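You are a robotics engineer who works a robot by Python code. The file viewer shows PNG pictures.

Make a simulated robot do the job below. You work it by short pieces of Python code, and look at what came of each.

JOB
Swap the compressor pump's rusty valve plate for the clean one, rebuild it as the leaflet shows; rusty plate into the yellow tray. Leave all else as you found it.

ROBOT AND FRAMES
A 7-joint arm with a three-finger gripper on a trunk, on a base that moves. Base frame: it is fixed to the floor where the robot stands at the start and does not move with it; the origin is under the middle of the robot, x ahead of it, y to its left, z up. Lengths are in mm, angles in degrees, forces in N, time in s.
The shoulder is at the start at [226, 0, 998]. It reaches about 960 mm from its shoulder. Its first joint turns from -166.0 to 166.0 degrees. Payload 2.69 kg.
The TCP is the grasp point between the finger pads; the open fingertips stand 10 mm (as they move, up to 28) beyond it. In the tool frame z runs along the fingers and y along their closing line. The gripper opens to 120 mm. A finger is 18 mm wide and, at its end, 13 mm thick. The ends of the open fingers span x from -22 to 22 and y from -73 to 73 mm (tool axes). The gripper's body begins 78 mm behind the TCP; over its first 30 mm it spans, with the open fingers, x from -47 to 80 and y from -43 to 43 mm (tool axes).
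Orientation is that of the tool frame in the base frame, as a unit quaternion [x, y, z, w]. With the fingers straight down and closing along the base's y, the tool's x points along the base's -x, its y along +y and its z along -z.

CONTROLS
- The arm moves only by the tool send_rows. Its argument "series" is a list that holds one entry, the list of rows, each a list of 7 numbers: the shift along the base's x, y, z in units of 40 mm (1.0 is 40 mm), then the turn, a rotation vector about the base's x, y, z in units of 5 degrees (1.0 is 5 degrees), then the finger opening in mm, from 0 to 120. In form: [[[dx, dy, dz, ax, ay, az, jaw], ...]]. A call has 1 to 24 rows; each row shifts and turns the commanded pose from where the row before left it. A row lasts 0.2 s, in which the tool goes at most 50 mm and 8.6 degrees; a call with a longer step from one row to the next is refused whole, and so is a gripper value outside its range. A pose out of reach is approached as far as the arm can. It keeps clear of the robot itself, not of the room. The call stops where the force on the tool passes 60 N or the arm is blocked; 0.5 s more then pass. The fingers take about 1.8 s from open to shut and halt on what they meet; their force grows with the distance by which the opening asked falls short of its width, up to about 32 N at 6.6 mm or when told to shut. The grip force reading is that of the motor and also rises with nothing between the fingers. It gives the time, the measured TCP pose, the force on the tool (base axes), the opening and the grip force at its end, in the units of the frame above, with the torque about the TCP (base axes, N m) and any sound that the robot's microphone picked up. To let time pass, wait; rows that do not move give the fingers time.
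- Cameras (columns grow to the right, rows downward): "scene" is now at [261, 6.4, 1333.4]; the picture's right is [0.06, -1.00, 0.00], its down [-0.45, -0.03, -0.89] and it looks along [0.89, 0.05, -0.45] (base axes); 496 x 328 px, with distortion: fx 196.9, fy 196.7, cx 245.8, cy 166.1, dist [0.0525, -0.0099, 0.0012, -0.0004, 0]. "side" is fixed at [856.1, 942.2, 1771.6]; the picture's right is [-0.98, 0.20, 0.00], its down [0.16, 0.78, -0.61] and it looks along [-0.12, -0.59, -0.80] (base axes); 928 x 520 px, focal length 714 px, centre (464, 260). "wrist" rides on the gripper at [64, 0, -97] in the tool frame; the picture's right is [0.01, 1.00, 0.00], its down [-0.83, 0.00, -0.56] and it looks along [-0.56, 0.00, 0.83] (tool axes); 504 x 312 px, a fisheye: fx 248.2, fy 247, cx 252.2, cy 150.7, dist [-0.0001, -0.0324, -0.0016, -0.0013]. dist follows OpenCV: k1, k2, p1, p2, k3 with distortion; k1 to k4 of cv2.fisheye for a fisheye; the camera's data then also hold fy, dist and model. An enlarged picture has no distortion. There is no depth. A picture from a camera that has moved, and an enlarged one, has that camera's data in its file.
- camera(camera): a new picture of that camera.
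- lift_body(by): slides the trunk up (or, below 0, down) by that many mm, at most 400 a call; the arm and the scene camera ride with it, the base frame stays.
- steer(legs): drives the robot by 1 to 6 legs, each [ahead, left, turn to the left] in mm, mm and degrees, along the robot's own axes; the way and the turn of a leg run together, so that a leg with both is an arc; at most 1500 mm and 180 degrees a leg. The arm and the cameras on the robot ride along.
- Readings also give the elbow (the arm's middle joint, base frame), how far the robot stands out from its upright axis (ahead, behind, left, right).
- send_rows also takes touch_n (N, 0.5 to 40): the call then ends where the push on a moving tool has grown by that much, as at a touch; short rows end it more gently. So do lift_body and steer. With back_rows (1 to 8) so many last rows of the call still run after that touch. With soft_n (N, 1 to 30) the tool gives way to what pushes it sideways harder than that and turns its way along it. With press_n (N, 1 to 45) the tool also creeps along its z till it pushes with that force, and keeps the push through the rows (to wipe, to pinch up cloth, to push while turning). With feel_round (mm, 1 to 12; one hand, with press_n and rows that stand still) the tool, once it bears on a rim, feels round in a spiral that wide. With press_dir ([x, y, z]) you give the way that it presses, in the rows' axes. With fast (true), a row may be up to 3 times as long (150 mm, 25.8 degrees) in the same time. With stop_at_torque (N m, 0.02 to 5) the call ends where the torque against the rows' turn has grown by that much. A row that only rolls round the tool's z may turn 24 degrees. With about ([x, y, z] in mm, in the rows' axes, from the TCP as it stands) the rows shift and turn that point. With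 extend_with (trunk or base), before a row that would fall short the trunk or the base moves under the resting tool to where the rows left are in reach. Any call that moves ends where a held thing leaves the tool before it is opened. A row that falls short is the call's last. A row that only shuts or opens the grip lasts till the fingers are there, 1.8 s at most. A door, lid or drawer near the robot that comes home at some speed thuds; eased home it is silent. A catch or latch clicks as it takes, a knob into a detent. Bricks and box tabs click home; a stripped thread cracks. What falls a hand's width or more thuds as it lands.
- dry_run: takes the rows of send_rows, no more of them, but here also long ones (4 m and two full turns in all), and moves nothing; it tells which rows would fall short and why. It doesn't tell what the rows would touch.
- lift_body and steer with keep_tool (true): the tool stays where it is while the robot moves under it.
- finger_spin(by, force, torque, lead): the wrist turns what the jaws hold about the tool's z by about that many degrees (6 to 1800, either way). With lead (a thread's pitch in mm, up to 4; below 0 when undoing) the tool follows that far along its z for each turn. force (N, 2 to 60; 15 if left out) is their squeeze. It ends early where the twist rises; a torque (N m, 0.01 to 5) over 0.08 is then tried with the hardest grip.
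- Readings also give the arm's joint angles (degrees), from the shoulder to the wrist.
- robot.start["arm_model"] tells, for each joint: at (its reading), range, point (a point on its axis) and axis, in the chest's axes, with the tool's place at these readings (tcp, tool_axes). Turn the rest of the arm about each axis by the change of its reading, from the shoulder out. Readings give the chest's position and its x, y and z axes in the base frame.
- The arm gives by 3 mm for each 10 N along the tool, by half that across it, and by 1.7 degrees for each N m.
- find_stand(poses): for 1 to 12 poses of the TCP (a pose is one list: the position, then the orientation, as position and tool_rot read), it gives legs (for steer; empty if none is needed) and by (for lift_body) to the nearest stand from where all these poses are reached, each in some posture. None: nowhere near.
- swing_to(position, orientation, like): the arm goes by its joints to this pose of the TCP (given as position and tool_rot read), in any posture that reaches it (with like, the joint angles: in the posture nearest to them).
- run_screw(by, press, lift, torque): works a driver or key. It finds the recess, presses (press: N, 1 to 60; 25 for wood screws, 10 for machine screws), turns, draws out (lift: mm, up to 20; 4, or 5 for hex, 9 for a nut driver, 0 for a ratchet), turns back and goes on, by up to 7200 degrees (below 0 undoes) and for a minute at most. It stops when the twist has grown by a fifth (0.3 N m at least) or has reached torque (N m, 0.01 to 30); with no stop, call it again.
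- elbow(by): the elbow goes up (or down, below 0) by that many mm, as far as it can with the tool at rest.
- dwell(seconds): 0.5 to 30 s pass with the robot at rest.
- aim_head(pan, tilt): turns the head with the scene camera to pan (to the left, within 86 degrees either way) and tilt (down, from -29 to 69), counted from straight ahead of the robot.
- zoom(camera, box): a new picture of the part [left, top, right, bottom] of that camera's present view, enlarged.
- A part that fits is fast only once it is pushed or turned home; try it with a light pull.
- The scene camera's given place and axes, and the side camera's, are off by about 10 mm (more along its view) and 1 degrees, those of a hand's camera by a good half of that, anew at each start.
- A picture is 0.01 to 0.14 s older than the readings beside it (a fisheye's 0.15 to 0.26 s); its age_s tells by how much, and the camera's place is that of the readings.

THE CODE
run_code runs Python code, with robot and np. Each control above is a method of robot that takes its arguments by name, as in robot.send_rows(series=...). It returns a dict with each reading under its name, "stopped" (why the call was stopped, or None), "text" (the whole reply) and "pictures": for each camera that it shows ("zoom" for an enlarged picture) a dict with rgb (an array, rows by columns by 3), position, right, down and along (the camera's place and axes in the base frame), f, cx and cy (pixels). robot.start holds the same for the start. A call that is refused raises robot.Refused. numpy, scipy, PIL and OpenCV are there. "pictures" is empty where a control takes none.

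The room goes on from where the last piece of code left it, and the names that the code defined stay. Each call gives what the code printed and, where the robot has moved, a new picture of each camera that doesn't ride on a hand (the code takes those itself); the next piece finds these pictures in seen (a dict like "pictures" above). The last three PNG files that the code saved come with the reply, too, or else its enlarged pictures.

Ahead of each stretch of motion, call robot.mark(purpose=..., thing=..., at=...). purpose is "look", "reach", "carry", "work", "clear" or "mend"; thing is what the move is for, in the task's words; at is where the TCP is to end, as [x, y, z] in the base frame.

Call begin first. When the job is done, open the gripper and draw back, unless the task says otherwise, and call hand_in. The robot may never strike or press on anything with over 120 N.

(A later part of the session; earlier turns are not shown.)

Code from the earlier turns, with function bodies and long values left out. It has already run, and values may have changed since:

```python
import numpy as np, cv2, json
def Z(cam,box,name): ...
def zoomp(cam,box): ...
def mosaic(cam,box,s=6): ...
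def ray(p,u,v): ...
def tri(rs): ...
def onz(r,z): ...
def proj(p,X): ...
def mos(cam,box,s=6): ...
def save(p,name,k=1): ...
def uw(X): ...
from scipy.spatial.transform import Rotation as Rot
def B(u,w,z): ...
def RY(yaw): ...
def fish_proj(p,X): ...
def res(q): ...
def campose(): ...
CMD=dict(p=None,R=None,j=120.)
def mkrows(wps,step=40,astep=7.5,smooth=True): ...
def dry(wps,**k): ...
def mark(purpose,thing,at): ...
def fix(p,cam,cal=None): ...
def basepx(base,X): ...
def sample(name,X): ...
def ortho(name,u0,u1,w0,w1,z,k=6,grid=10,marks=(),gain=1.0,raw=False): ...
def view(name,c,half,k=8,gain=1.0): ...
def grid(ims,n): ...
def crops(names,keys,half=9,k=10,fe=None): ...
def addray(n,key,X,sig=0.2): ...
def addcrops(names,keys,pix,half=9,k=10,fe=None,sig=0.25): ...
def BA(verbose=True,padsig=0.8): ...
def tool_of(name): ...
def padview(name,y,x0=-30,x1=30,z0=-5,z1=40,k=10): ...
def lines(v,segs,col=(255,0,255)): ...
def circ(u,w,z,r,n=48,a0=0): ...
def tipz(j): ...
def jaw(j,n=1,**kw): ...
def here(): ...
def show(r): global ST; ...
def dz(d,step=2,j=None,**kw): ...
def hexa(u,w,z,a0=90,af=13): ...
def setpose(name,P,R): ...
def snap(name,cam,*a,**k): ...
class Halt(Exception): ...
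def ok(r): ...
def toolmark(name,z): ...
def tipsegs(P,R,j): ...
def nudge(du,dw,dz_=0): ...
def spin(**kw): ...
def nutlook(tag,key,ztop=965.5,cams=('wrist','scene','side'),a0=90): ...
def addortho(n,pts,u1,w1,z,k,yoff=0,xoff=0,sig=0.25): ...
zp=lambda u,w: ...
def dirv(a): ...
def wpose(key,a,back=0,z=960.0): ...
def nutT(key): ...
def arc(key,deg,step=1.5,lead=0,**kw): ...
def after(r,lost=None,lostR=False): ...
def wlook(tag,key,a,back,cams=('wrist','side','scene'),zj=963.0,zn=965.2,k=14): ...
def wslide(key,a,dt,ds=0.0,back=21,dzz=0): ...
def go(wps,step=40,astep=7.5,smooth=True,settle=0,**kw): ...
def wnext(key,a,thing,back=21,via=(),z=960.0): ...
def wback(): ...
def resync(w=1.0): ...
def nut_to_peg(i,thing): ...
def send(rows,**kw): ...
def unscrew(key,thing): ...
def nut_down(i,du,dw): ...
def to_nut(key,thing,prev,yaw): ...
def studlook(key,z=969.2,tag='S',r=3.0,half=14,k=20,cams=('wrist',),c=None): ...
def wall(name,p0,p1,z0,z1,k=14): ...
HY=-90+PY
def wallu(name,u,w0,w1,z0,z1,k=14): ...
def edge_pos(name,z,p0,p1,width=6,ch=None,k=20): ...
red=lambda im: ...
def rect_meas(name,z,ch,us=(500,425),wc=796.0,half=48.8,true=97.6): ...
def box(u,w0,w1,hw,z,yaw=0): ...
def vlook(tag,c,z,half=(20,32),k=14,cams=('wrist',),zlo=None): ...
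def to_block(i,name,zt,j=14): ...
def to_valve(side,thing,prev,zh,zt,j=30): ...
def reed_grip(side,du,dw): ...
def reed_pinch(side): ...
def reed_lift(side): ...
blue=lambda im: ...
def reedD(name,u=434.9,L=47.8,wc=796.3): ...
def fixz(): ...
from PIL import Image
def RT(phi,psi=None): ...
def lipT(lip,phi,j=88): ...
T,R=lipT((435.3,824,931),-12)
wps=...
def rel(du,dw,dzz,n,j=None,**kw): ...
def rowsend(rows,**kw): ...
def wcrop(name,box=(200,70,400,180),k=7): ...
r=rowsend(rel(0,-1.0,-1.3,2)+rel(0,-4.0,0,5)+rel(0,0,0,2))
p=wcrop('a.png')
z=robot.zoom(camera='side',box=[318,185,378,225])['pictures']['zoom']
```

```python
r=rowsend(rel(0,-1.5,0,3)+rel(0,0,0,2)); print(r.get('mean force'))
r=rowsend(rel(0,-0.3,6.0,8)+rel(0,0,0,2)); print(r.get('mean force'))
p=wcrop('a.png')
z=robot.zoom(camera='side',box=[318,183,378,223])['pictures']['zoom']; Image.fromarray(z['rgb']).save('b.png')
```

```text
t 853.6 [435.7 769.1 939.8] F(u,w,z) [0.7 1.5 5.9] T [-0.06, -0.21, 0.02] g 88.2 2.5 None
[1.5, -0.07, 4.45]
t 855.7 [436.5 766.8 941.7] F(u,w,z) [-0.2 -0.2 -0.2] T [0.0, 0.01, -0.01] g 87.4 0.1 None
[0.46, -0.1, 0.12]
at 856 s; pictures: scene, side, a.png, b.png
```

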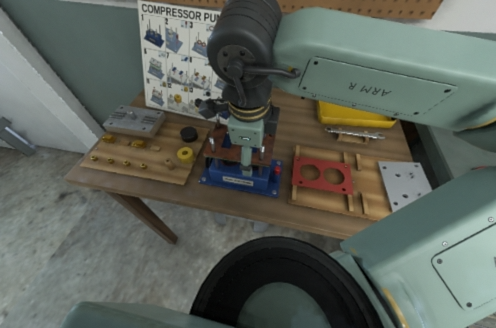

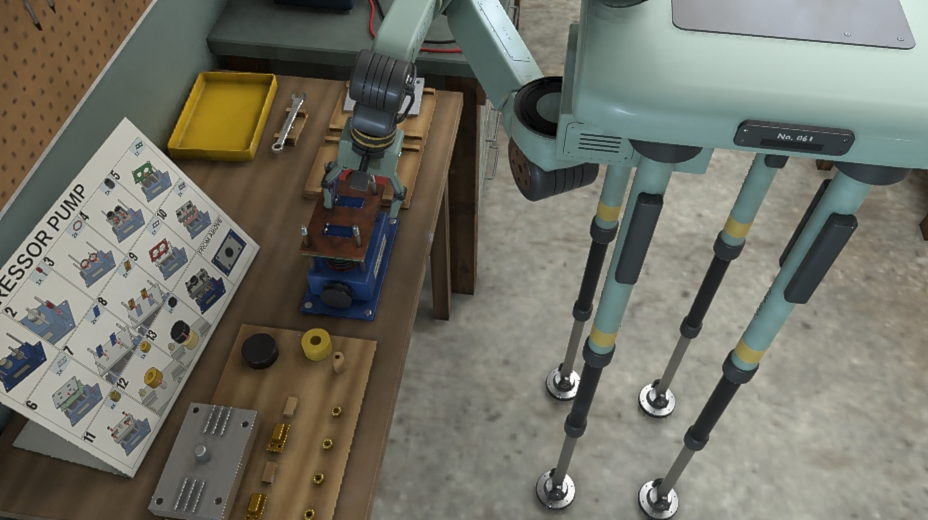

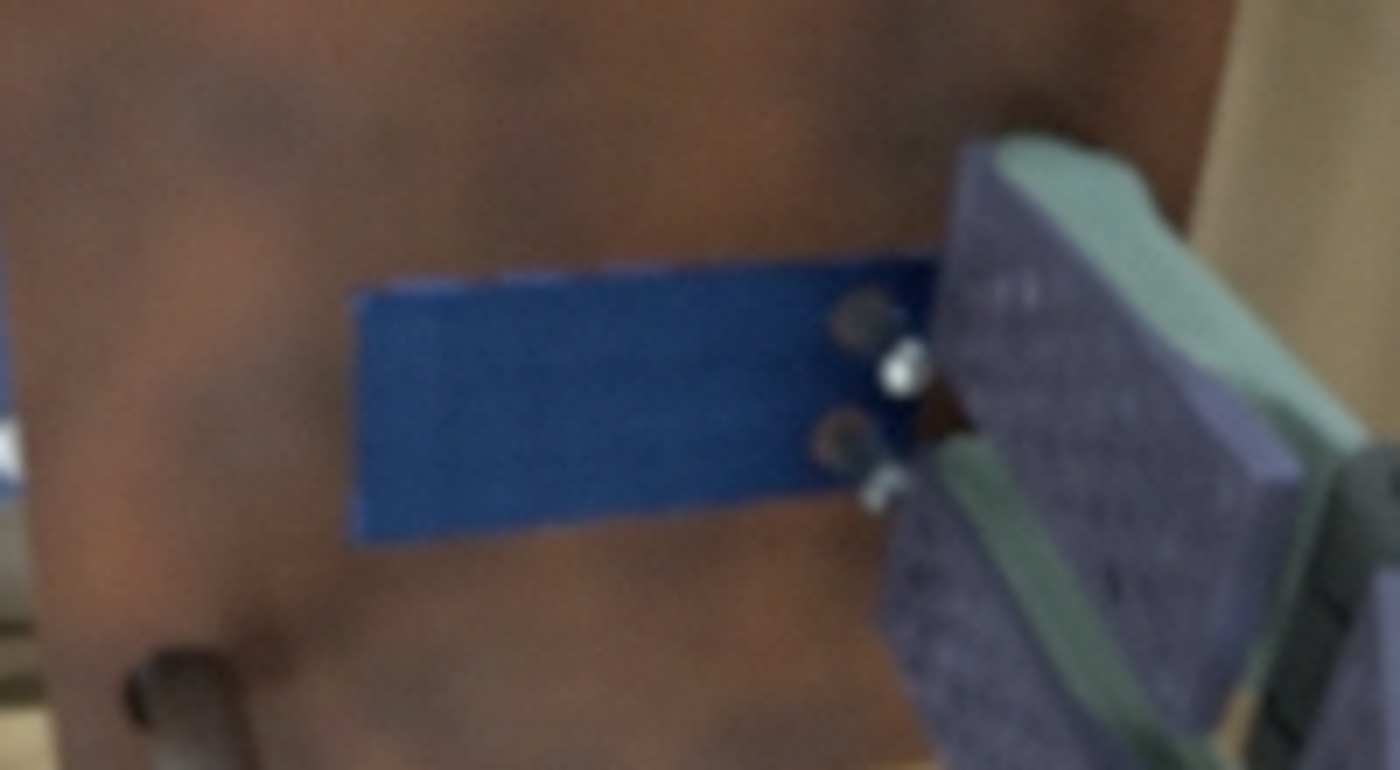

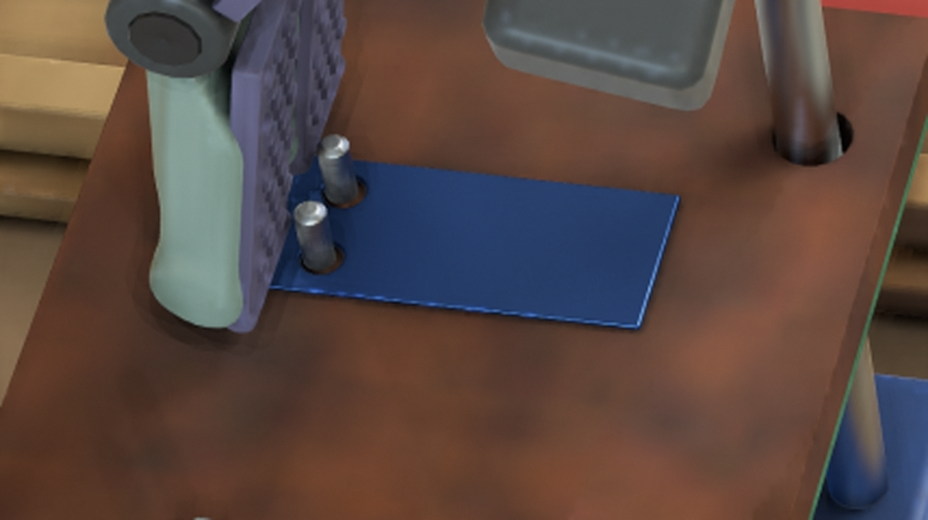

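```python
PHI=[-12.0]
def liprows(du,dw,dzz,dphi,n,j=88):
    L=np.array([0,j/2,tipz(j)+0.9]); rows=[]
    d=(B(du,dw,dzz)-B(0,0,0))/n
    for i in range(n):
        Ra=RT(PHI[0]); PHI[0]+=dphi/n; Rb=RT(PHI[0])
        s=d-(Rb.apply(L)-Ra.apply(L)); rv=np.degrees((Rb*Ra.inv()).as_rotvec())
        rows.append(list(s/40)+list(rv/5)+[j])
    return rows
mark('mend','right reed',(435.6,775,935))
r=rowsend(liprows(0,5.5,0.5,-8,4)+liprows(0,0,0,0,1))
r=rowsend(liprows(0,0,-8,0,8),touch_n=3.5)
r=rowsend(liprows(0,0,-1.5,0,2)+liprows(0,0,0,0,3)); print(r.get('mean force'))
p=wcrop('a.png')
z=robot.zoom(camera='side',box=[318,183,378,223])['pictures']['zoom']; Image.fromarray(z['rgb']).save('b.png')
```

```text
t 856.8 [435.5 772.2 938.6] F(u,w,z) [-0.3  0.2 -0.1] T [0.02, -0.01, 0.03] g 87.4 0.0 None
t 859.1 [437.2 772.3 931.1] F(u,w,z) [ 0.9 -1.   2. ] T [0.01, -0.03, -0.05] g 87.4 0.3 stopped in row 8: the force on the tool changed by as much as was asked; the commanded pose now lies on the row's line, as far along as the tool got
t 860.1 [437.2 772.3 930.9] F(u,w,z) [0.  0.6 2.2] T [-0.02, -0.11, 0.0] g 87.9 1.3 None
[0.0, -0.06, 2.3]
at 860 s; pictures: scene, side, a.png, b.png
```

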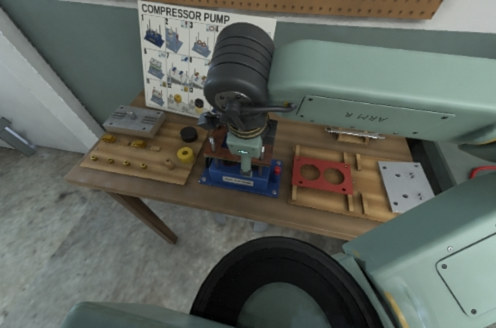

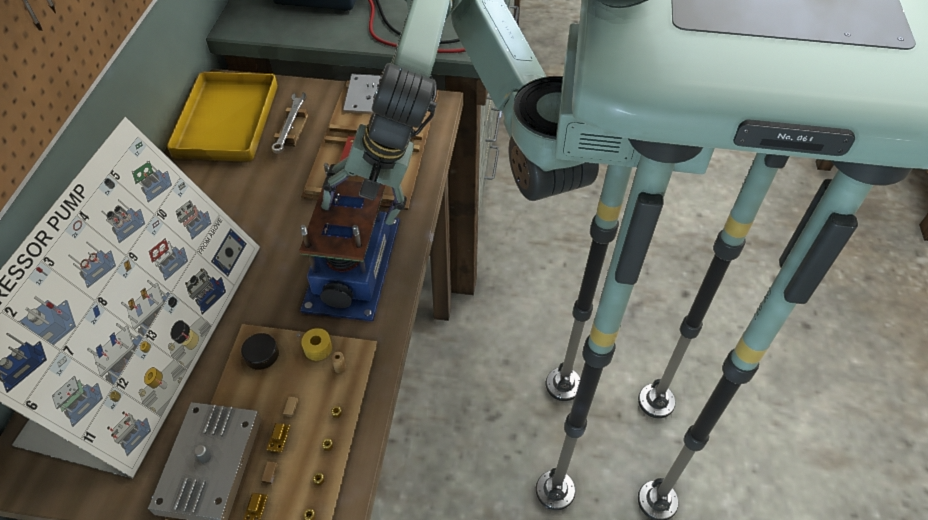

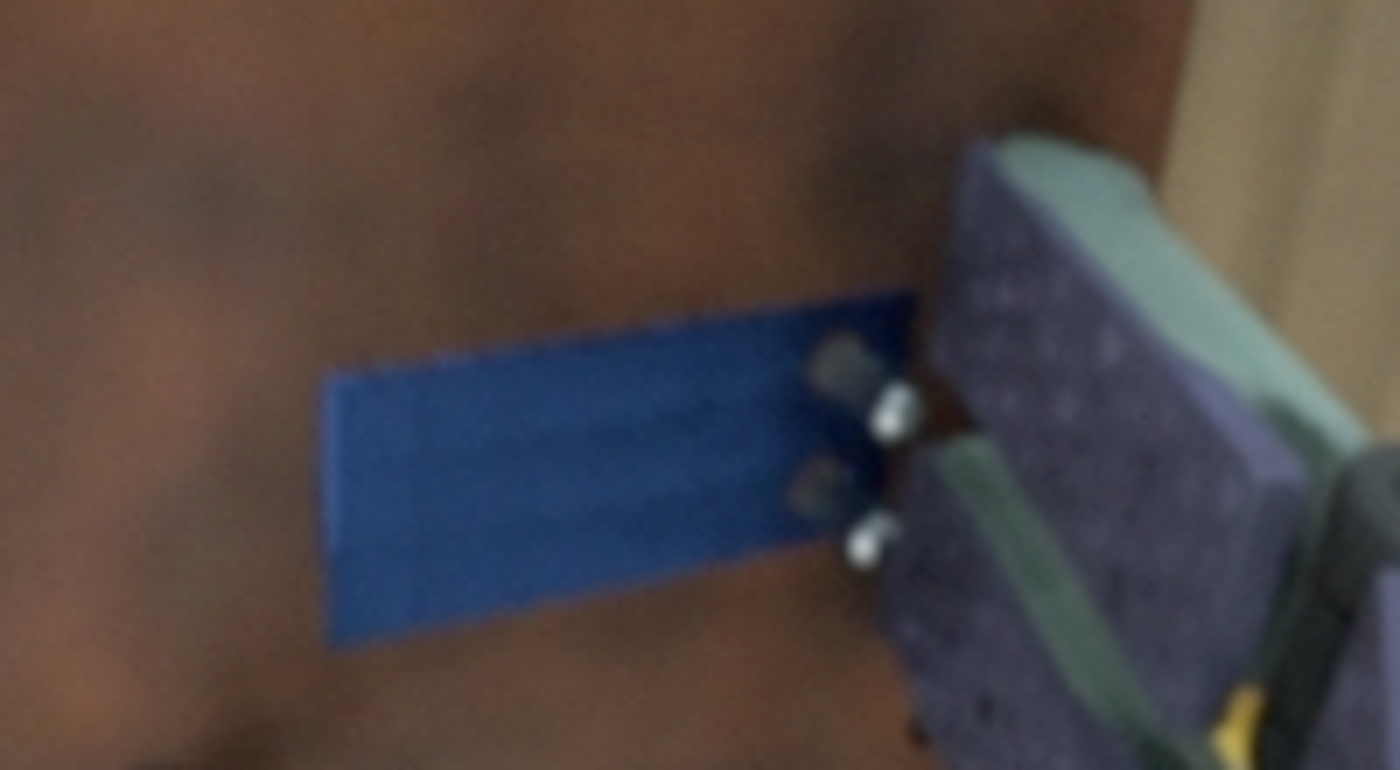

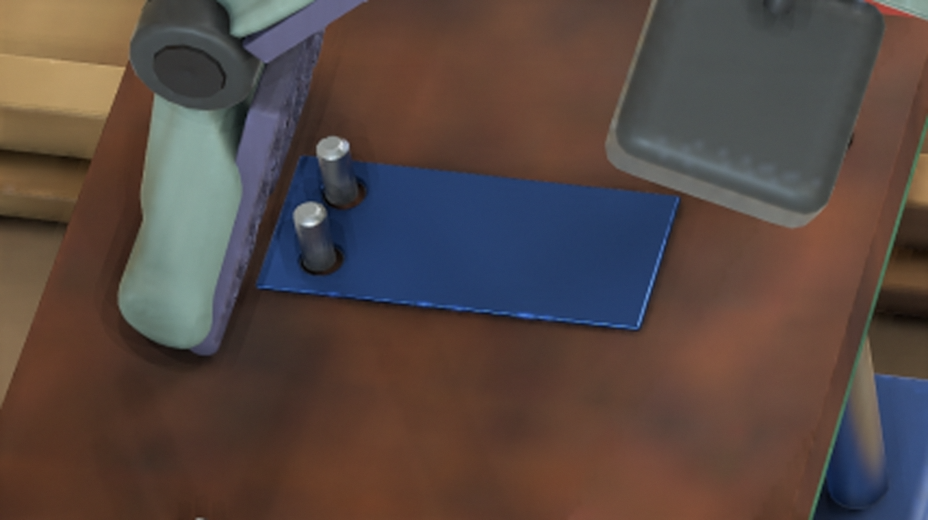

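```python
mark('work','right reed',(436.5,767,930.5))
ims=[]
def sidecrop(box=[323,191,353,208]):
    return robot.zoom(camera='side',box=box)['pictures']['zoom']['rgb']
def mf(r): return uw(B(0,0,0)+np.array(r['mean force'])).round(1)
for i,(dw,dzz) in enumerate([(-2.5,-2.0),(-1.5,0),(-1.5,0),(-1.5,0)]):
    r=rowsend(liprows(0,dw,dzz,0,3)+liprows(0,0,0,0,3)); F=mf(r); print('   mean',F)
    ims.append(cv2.resize(sidecrop(),(696,390)))
    if F[1]>6.5: break
while len(ims)<4: ims.append(ims[0]*0)
Image.fromarray(np.vstack([np.hstack(ims[:2]),np.hstack(ims[2:])])).save('b.png')
p=wcrop('a.png')
```

```text
t 861.4 [437.2 772.2 930.7] F(u,w,z) [-0.3 -0.3  5.9] T [-0.05, -0.21, 0.0] g 87.9 1.9 None
   mean [-0.2  0.   5.4]
t 862.7 [437.2 771.1 930.3] F(u,w,z) [-0.1  0.   3.2] T [-0.05, -0.17, -0.09] g 87.9 1.5 None
   mean [-1.   0.2  3.5]
t 864.0 [437.1 770.7 929.9] F(u,w,z) [-0.2  2.   3.9] T [-0.05, -0.27, -0.01] g 88.2 2.7 None
   mean [0.2 2.  4.5]
t 865.3 [437.2 770.2 932.4] F(u,w,z) [0.9 1.9 4.9] T [-0.05, -0.22, 0.02] g 88.2 2.8 None
   mean [0.3 2.1 4.4]
at 865 s; pictures: scene, side, b.png, a.png
```

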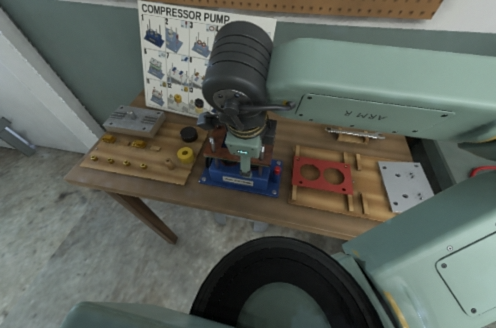

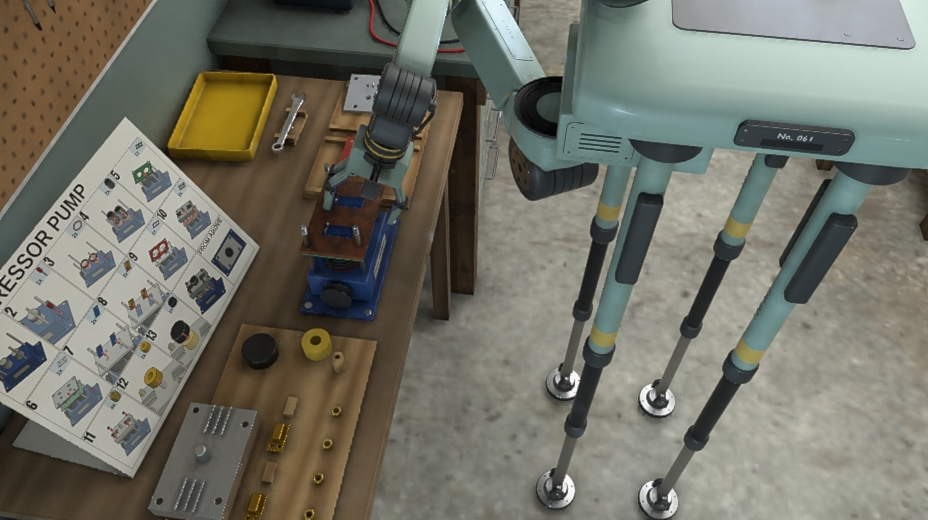

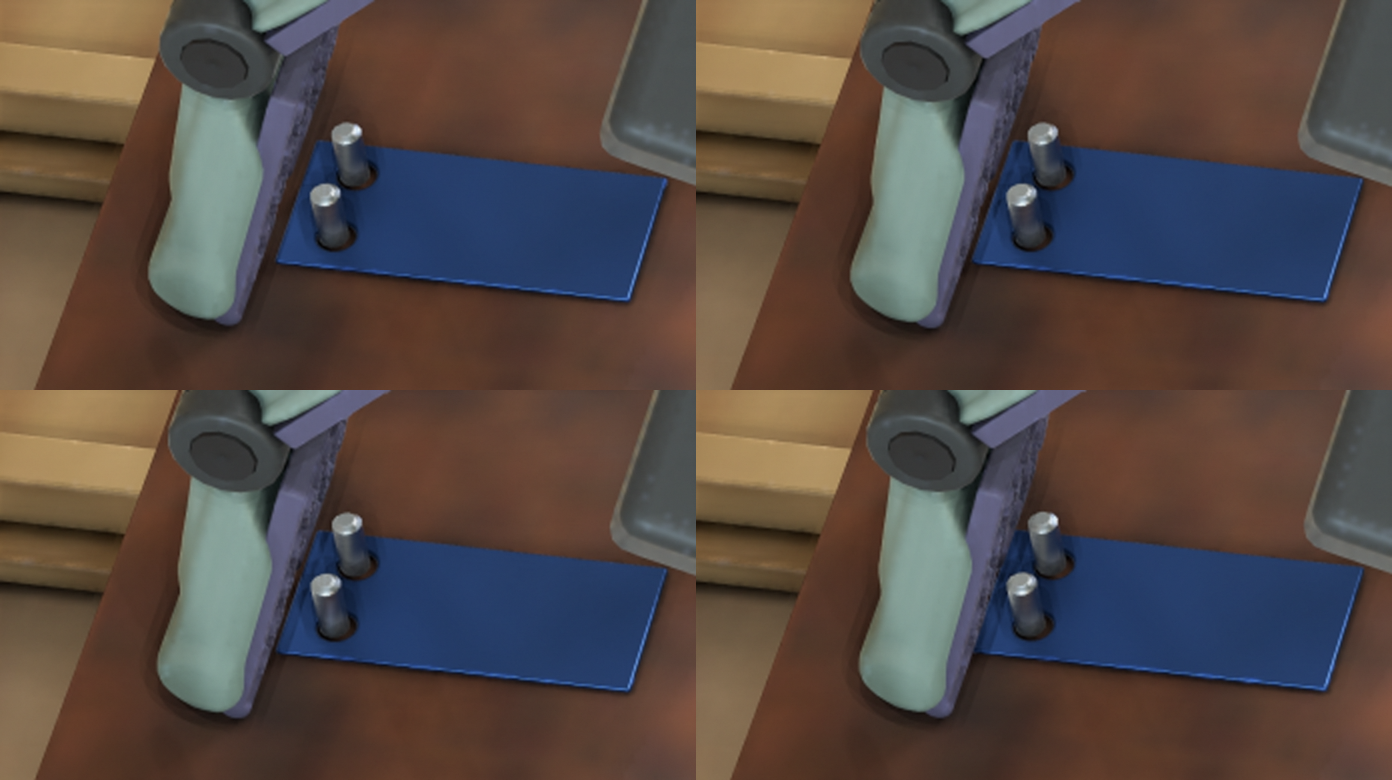

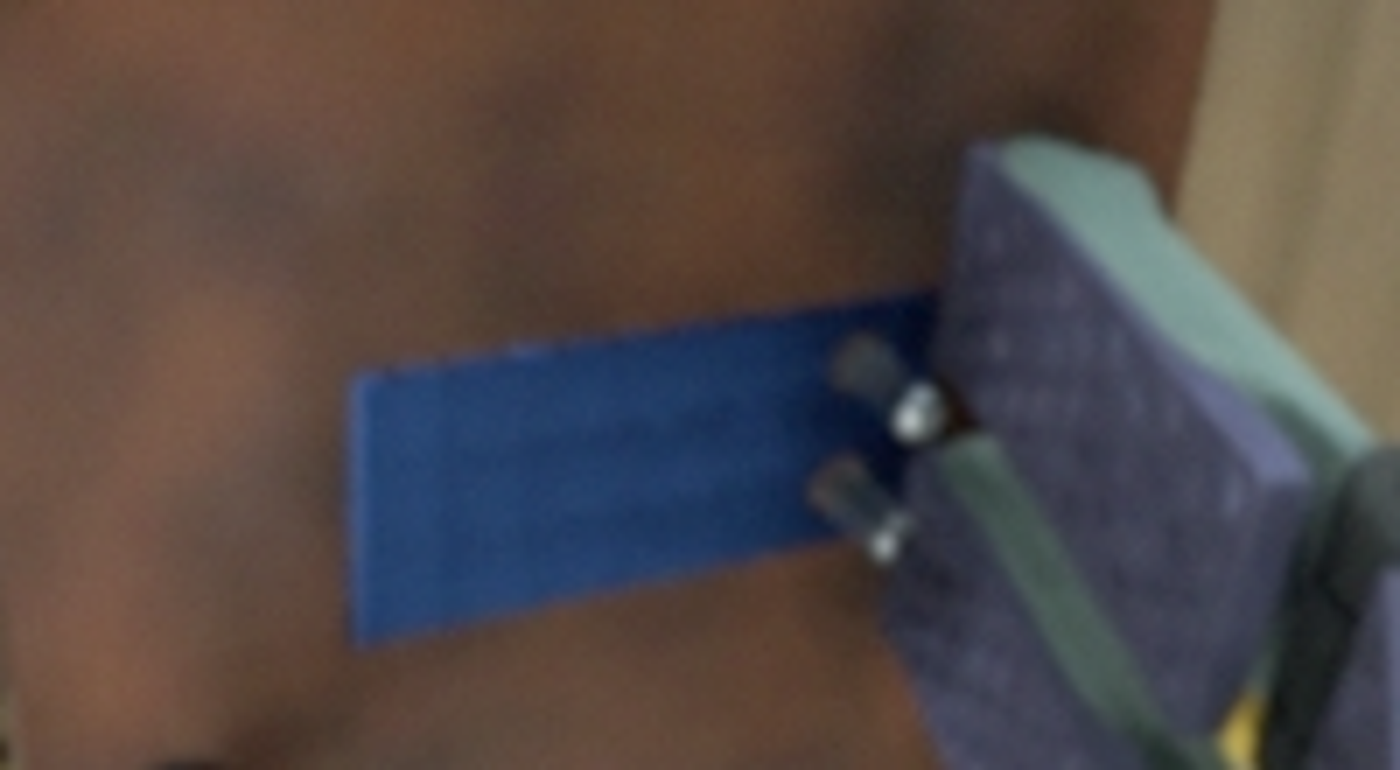

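```python
ims=[]
for i,(dw,dzz) in enumerate([(-1.5,0),(-1.5,0),(-1.5,0),(-1.5,0)]):
    r=rowsend(liprows(0,dw,dzz,0,2)+liprows(0,0,0,0,3)); F=mf(r); print('   mean',F)
    ims.append(cv2.resize(sidecrop(),(696,390)))
    if F[1]>5.5: break
while len(ims)<4: ims.append(ims[0]*0)
Image.fromarray(np.vstack([np.hstack(ims[:2]),np.hstack(ims[2:])])).save('b.png')
p=wcrop('a.png')
```

```text
t 866.4 [438.6 769.6 932.6] F(u,w,z) [0.7 2.9 4. ] T [-0.06, -0.2, 0.01] g 88.2 2.1 None
   mean [0.6 1.8 4.2]
t 867.5 [436.8 768.  932.6] F(u,w,z) [-0.8  1.4  4.4] T [-0.07, -0.16, -0.03] g 87.9 1.6 None
   mean [-0.1  1.5  3.8]
t 868.6 [436.8 767.8 932.5] F(u,w,z) [-2.4  3.9  3.2] T [-0.03, -0.13, -0.05] g 88.4 2.8 None
   mean [-1.7  4.   2.5]
t 869.7 [436.9 767.7 932.6] F(u,w,z) [-1.4  6.6  1.1] T [0.03, -0.03, -0.01] g 88.4 3.3 None
   mean [-1.5  6.5  1.3]
at 870 s; pictures: scene, side, b.png, a.png
```

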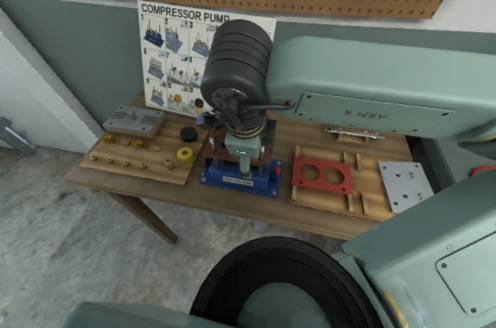

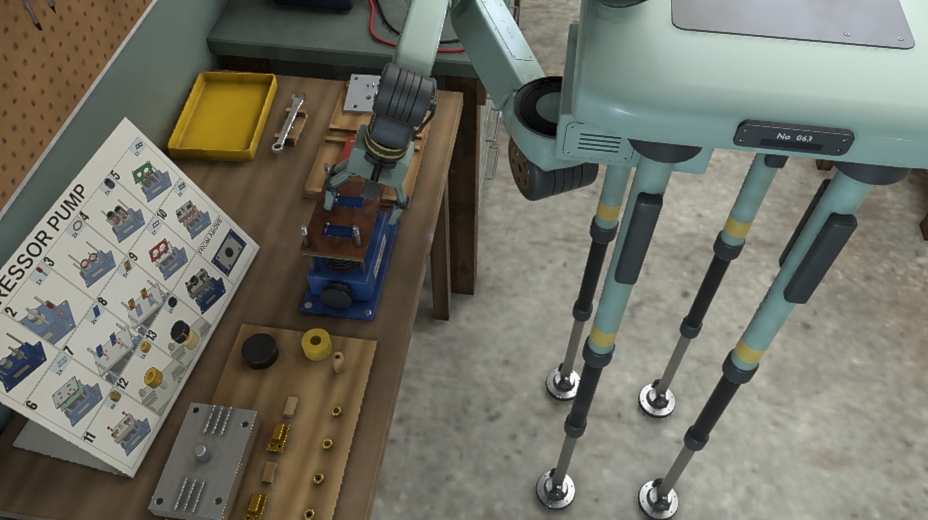

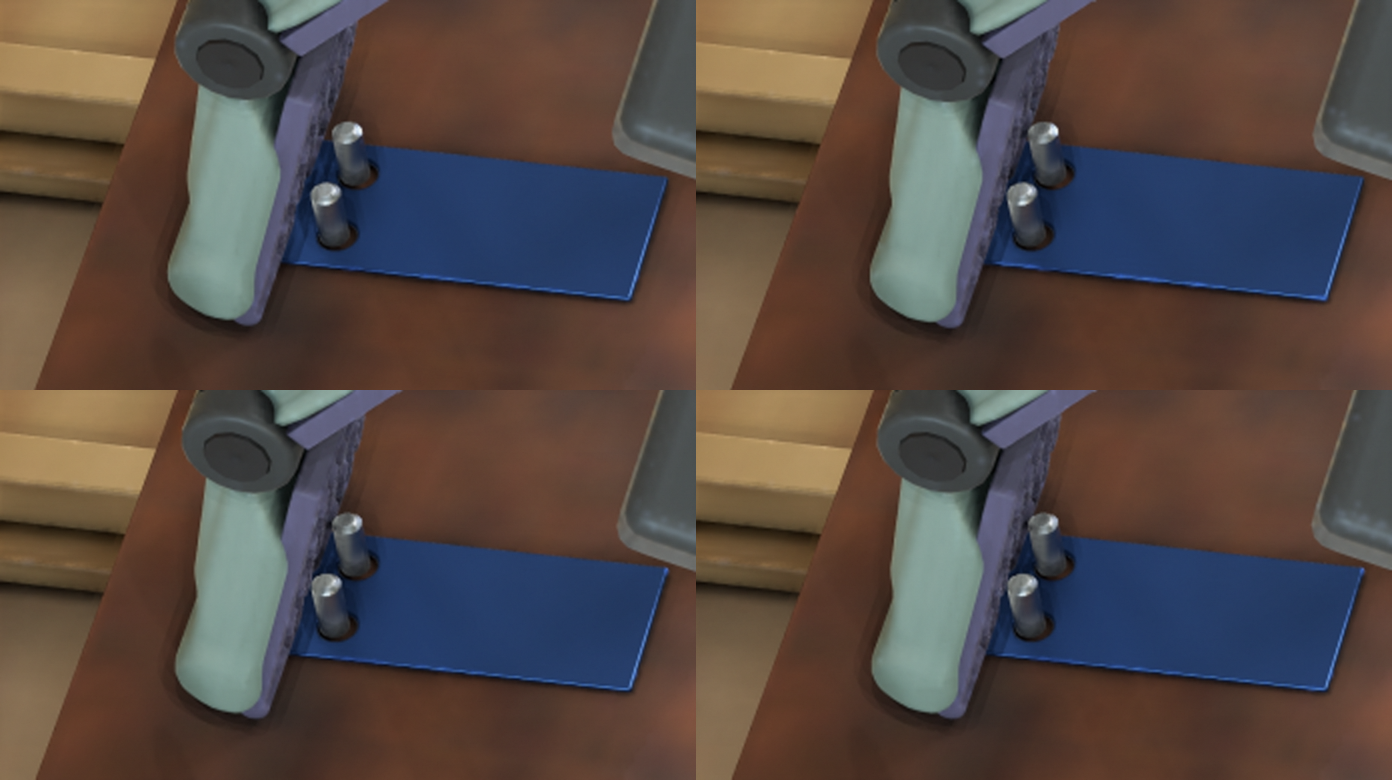

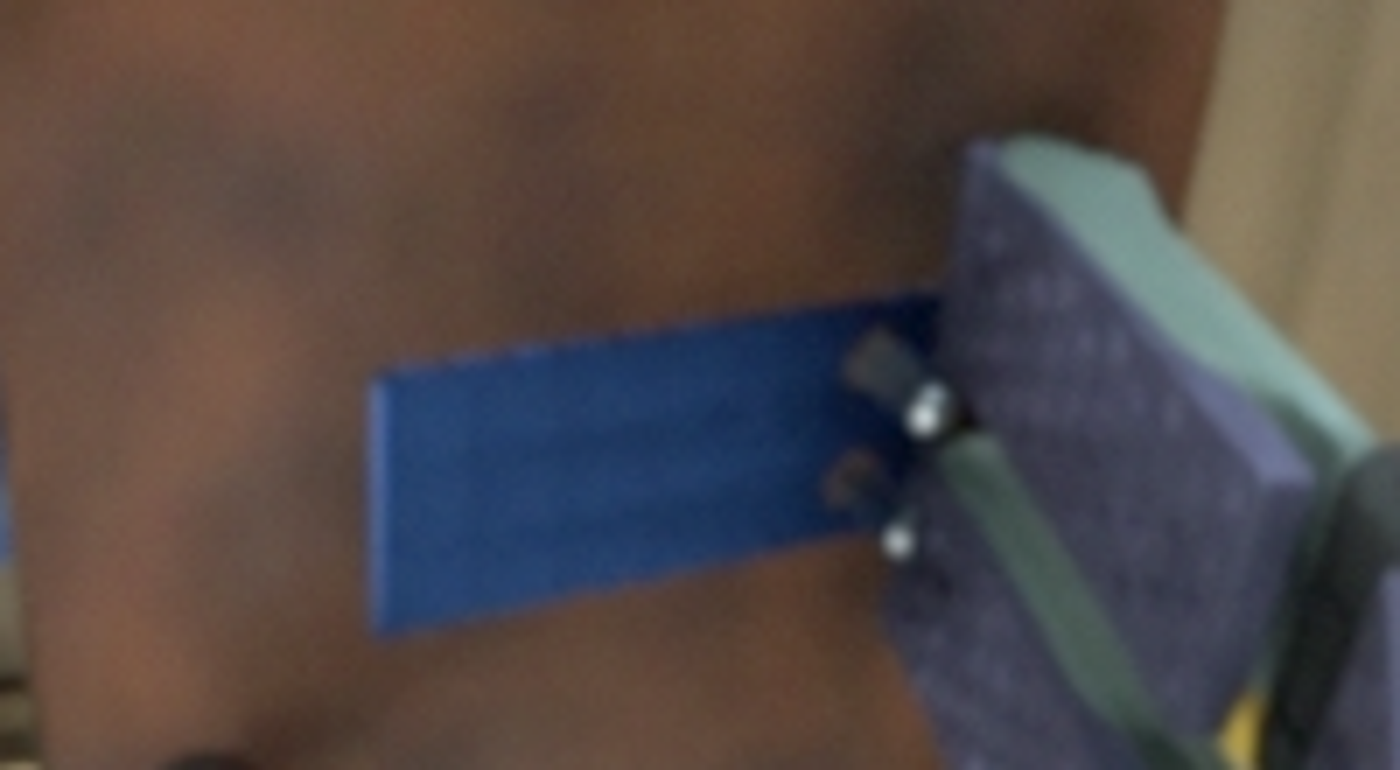

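```python
Ts=[];Fs=[]
for i in range(6):
    r=robot.dwell(seconds=0.5)
    Ts.append(uw(B(0,0,0)+np.array(r['torque']))); Fs.append(uw(B(0,0,0)+np.array(r['mean force'])))
Ts=np.array(Ts);Fs=np.array(Fs)
print(Ts.round(3),Fs.round(2),Ts.mean(0),Fs.mean(0),sep='\n')
z=robot.zoom(camera='wrist',box=[300,95,360,160])['pictures']['zoom']; Image.fromarray(z['rgb']).resize((z['rgb'].shape[1]*2,z['rgb'].shape[0]*2)).save('a.png')
z=robot.zoom(camera='scene',box=[222,125,272,170])['pictures']['zoom']; Image.fromarray(z['rgb']).resize((z['rgb'].shape[1]*2,z['rgb'].shape[0]*2)).save('b.png')
```

```text
[[-0.   0.  -0. ]
 [-0.1 -0.1 -0. ]
 [-0.1 -0.  -0. ]
 [-0.   0.   0. ]
 [-0.1  0.  -0. ]
 [-0.   0.  -0. ]]
[[-1.8  7.   0.7]
 [-1.2  7.1  1. ]
 [-1.1  6.8  1.1]
 [-1.9  6.8  1.1]
 [-1.2  6.8  1. ]
 [-0.8  7.   0.8]]
[-0.  0. -0.]
[-1.3  6.9  0.9]
at 873 s; pictures: scene, side, a.png, b.png
```

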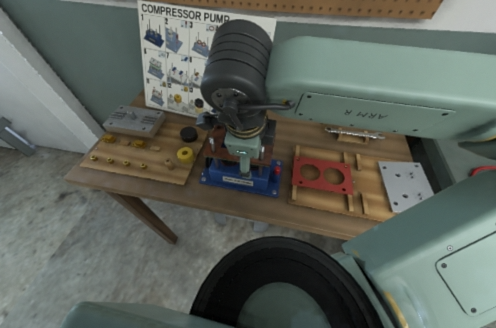

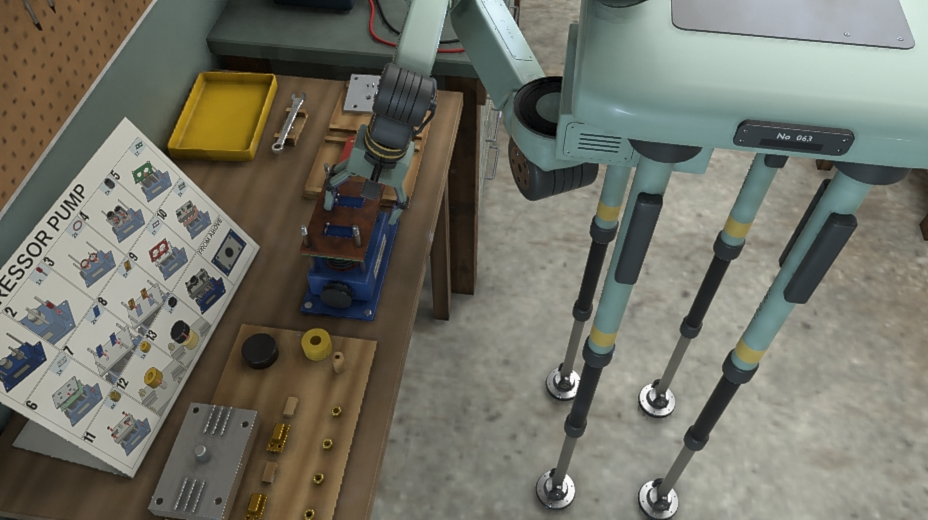

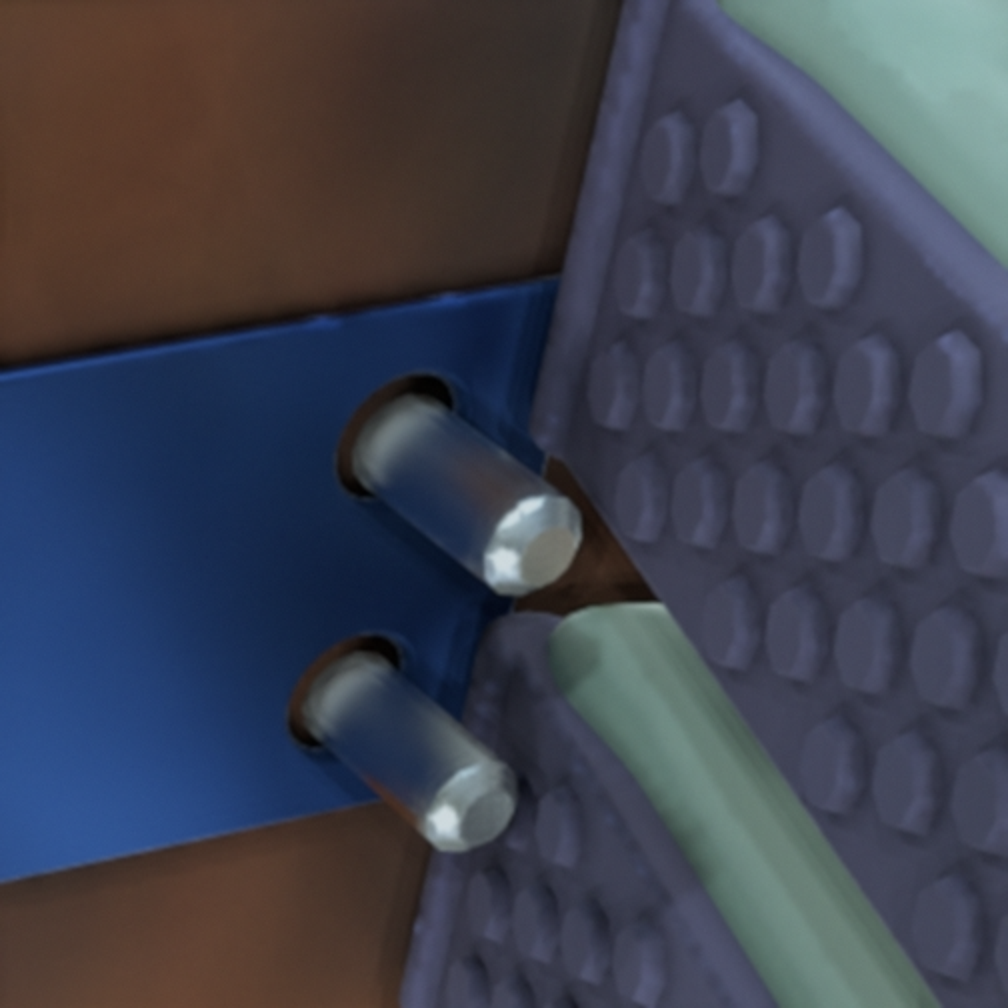

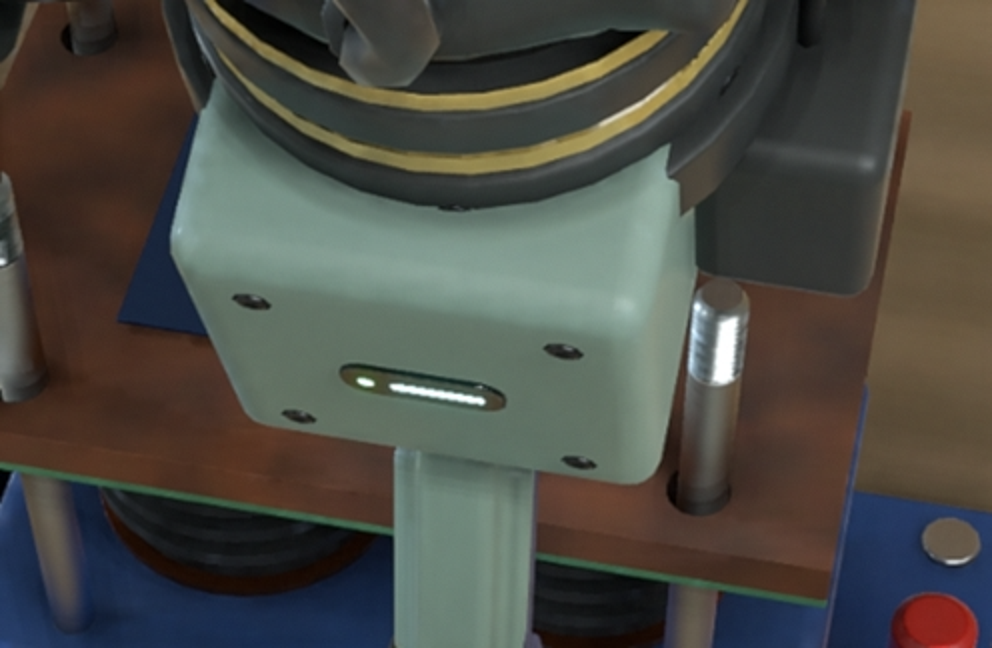

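```python
print(['%.3f'%x for x in Ts.mean(0)],['%.3f'%x for x in Ts.std(0)],['%.2f'%x for x in Fs.mean(0)])
Fw,Fz=Fs.mean(0)[1:]
print('lip',49*Fz+6*Fw,'pin',45.5*Fz-3.5*Fw)
print(r['tool_rot'], np.degrees((RT(-20).inv()*Rot.from_quat(r['tool_rot'])).as_rotvec()))
```

```text
['-0.038', '0.002', '-0.025'] ['0.015', '0.028', '0.015'] ['-1.34', '6.93', '0.94']
lip 87.7429178600685 pin 18.578436803848945
[0.804, 0.57, 0.096, 0.139] [ 0.5 -0.3  0.1]
at 873 s; pictures: none, as the robot has not moved
```

```python
mark('mend','right reed',(435.5,795,957))
r=rowsend(liprows(0,7,3,2,2)+liprows(-0.5,1,5,18,4)+liprows(0,0,0,0,1))
CMD['R']=Rot.from_quat(r['tool_rot'])
print(np.degrees((RT(0).inv()*CMD['R']).as_rotvec()))
r=go([((435.5,789,960),HY,66),((435.5,794.8,959),HY,53),((435.5,794.8,957),HY,53,2)],step=6,settle=2)
def wz(box,name,k=2):
    z=robot.zoom(camera='wrist',box=box)['pictures']['zoom']; im=255*(np.clip(z['rgb']/200.,0,1))**0.85
    if name: Image.fromarray(im.astype(np.uint8)).resize((int(z['rgb'].shape[1]*k),int(z['rgb'].shape[0]*k)),Image.BICUBIC).save(name)
    return im.astype(np.uint8)
wz([185,75,335,160],'a.png',3);
```

```text
t 874.5 [437.8 777.8 957.3] F(u,w,z) [-0.3 -0.4  0.9] T [-0.01, -0.01, 0.0] g 87.6 0.1 None
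[ 0.6 -0.4 -0.1]
t876.2 read [436.1, 794.4, 956.7] F [-0.3, -0.2, -0.1] T [0.03, -0.0, 0.02] g 53.4 0.0 J [55, 106, -62, 128, -60, 101, -11]
    mean force: [0.16, 0.43, -0.09]
    est [435.66, 794.76, 956.76] rot [0.05, 0.0, -90.34] resid [0.3, -0.1, -0.4] [0.14, 0.15, 0.16]
at 876 s; pictures: scene, side, a.png
```

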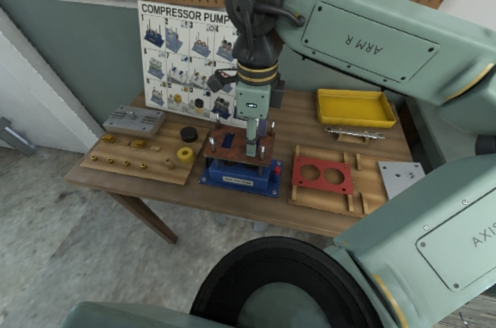

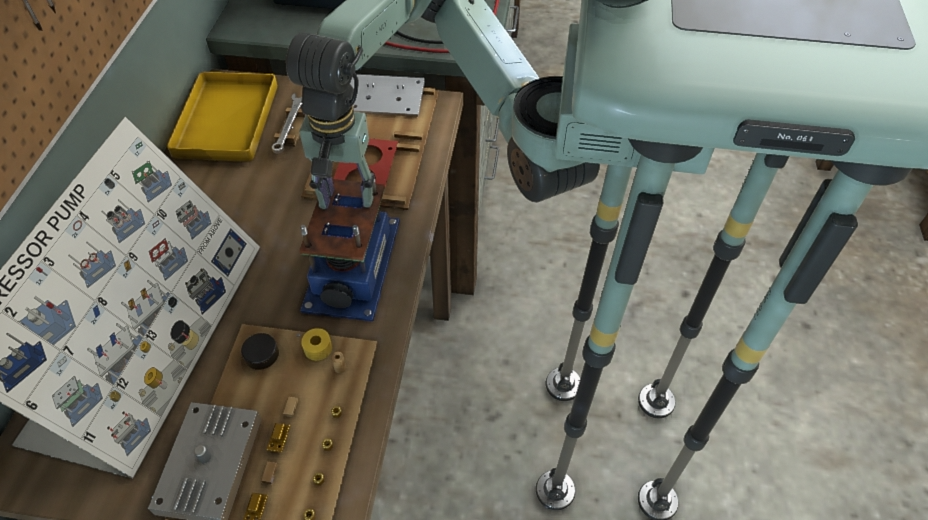

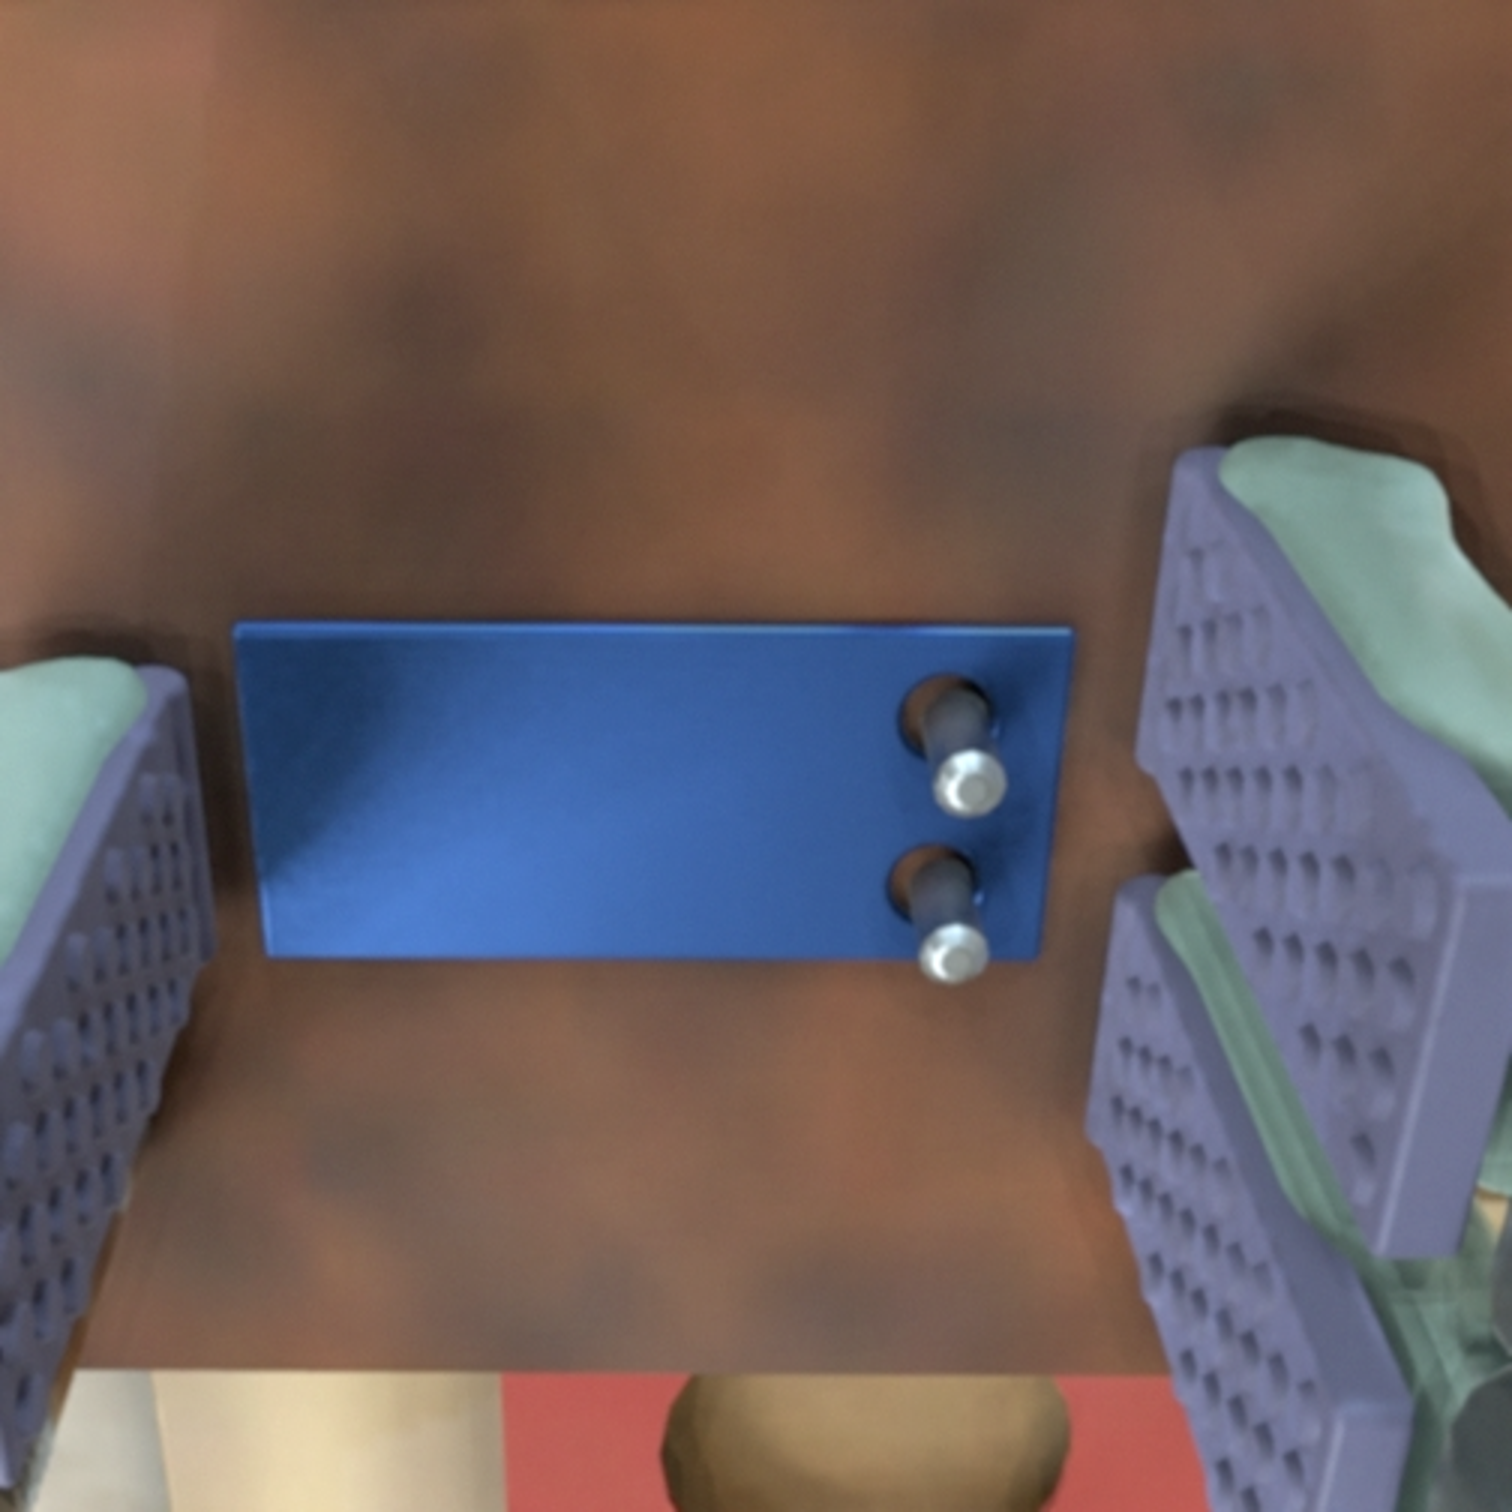

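```python
mark('mend','right reed',(435.5,794.8,953.5))
r=rowsend(rel(0,0,-6,6,j=53),touch_n=3.5)
r=rowsend(rel(0,0,-1.0,1,j=49.5)+rel(0,0,0,3,j=49.5)); print(mf(r))
ims=[wz([200,85,320,150],None)]
for j in (46.4,43.3):
    r=rowsend(rel(0,0,0,4,j=j)); print(mf(r))
    ims.append(wz([200,85,320,150],None))
def stack(ims,name,y0=150,y1=350,k=2.5):
    m=np.vstack([i[y0:y1] for i in ims]); Image.fromarray(m).resize((int(m.shape[1]*k),int(m.shape[0]*k)),Image.BICUBIC).save(name)
stack(ims,'a.png')
```

```text
t 877.8 [435.4 795.3 954.3] F(u,w,z) [-0.3  0.7  0.5] T [-0.03, -0.02, 0.01] g 53.5 0.2 stopped in row 5: the force on the tool changed by as much as was asked; the commanded pose now lies on the row's line, as far along as the tool got
t 878.6 [436.2 794.8 954.9] F(u,w,z) [ 1.6 -0.8  3.8] T [-0.04, -0.02, 0.02] g 49.7 0.2 None
[ 0.6 -0.8  3.4]
t 880.0 [435.9 796.2 955.9] F(u,w,z) [-0.5 -0.3  6.6] T [0.0, 0.07, 0.01] g 45.9 1.6 None
[-0.3 -0.4  5.9]
t 881.2 [436.7 795.6 955.8] F(u,w,z) [-0.6 -0.6  7.5] T [-0.02, 0.09, 0.0] g 42.6 1.7 None
[-0.1 -0.4  6.6]
at 881 s; pictures: scene, side, a.png
```

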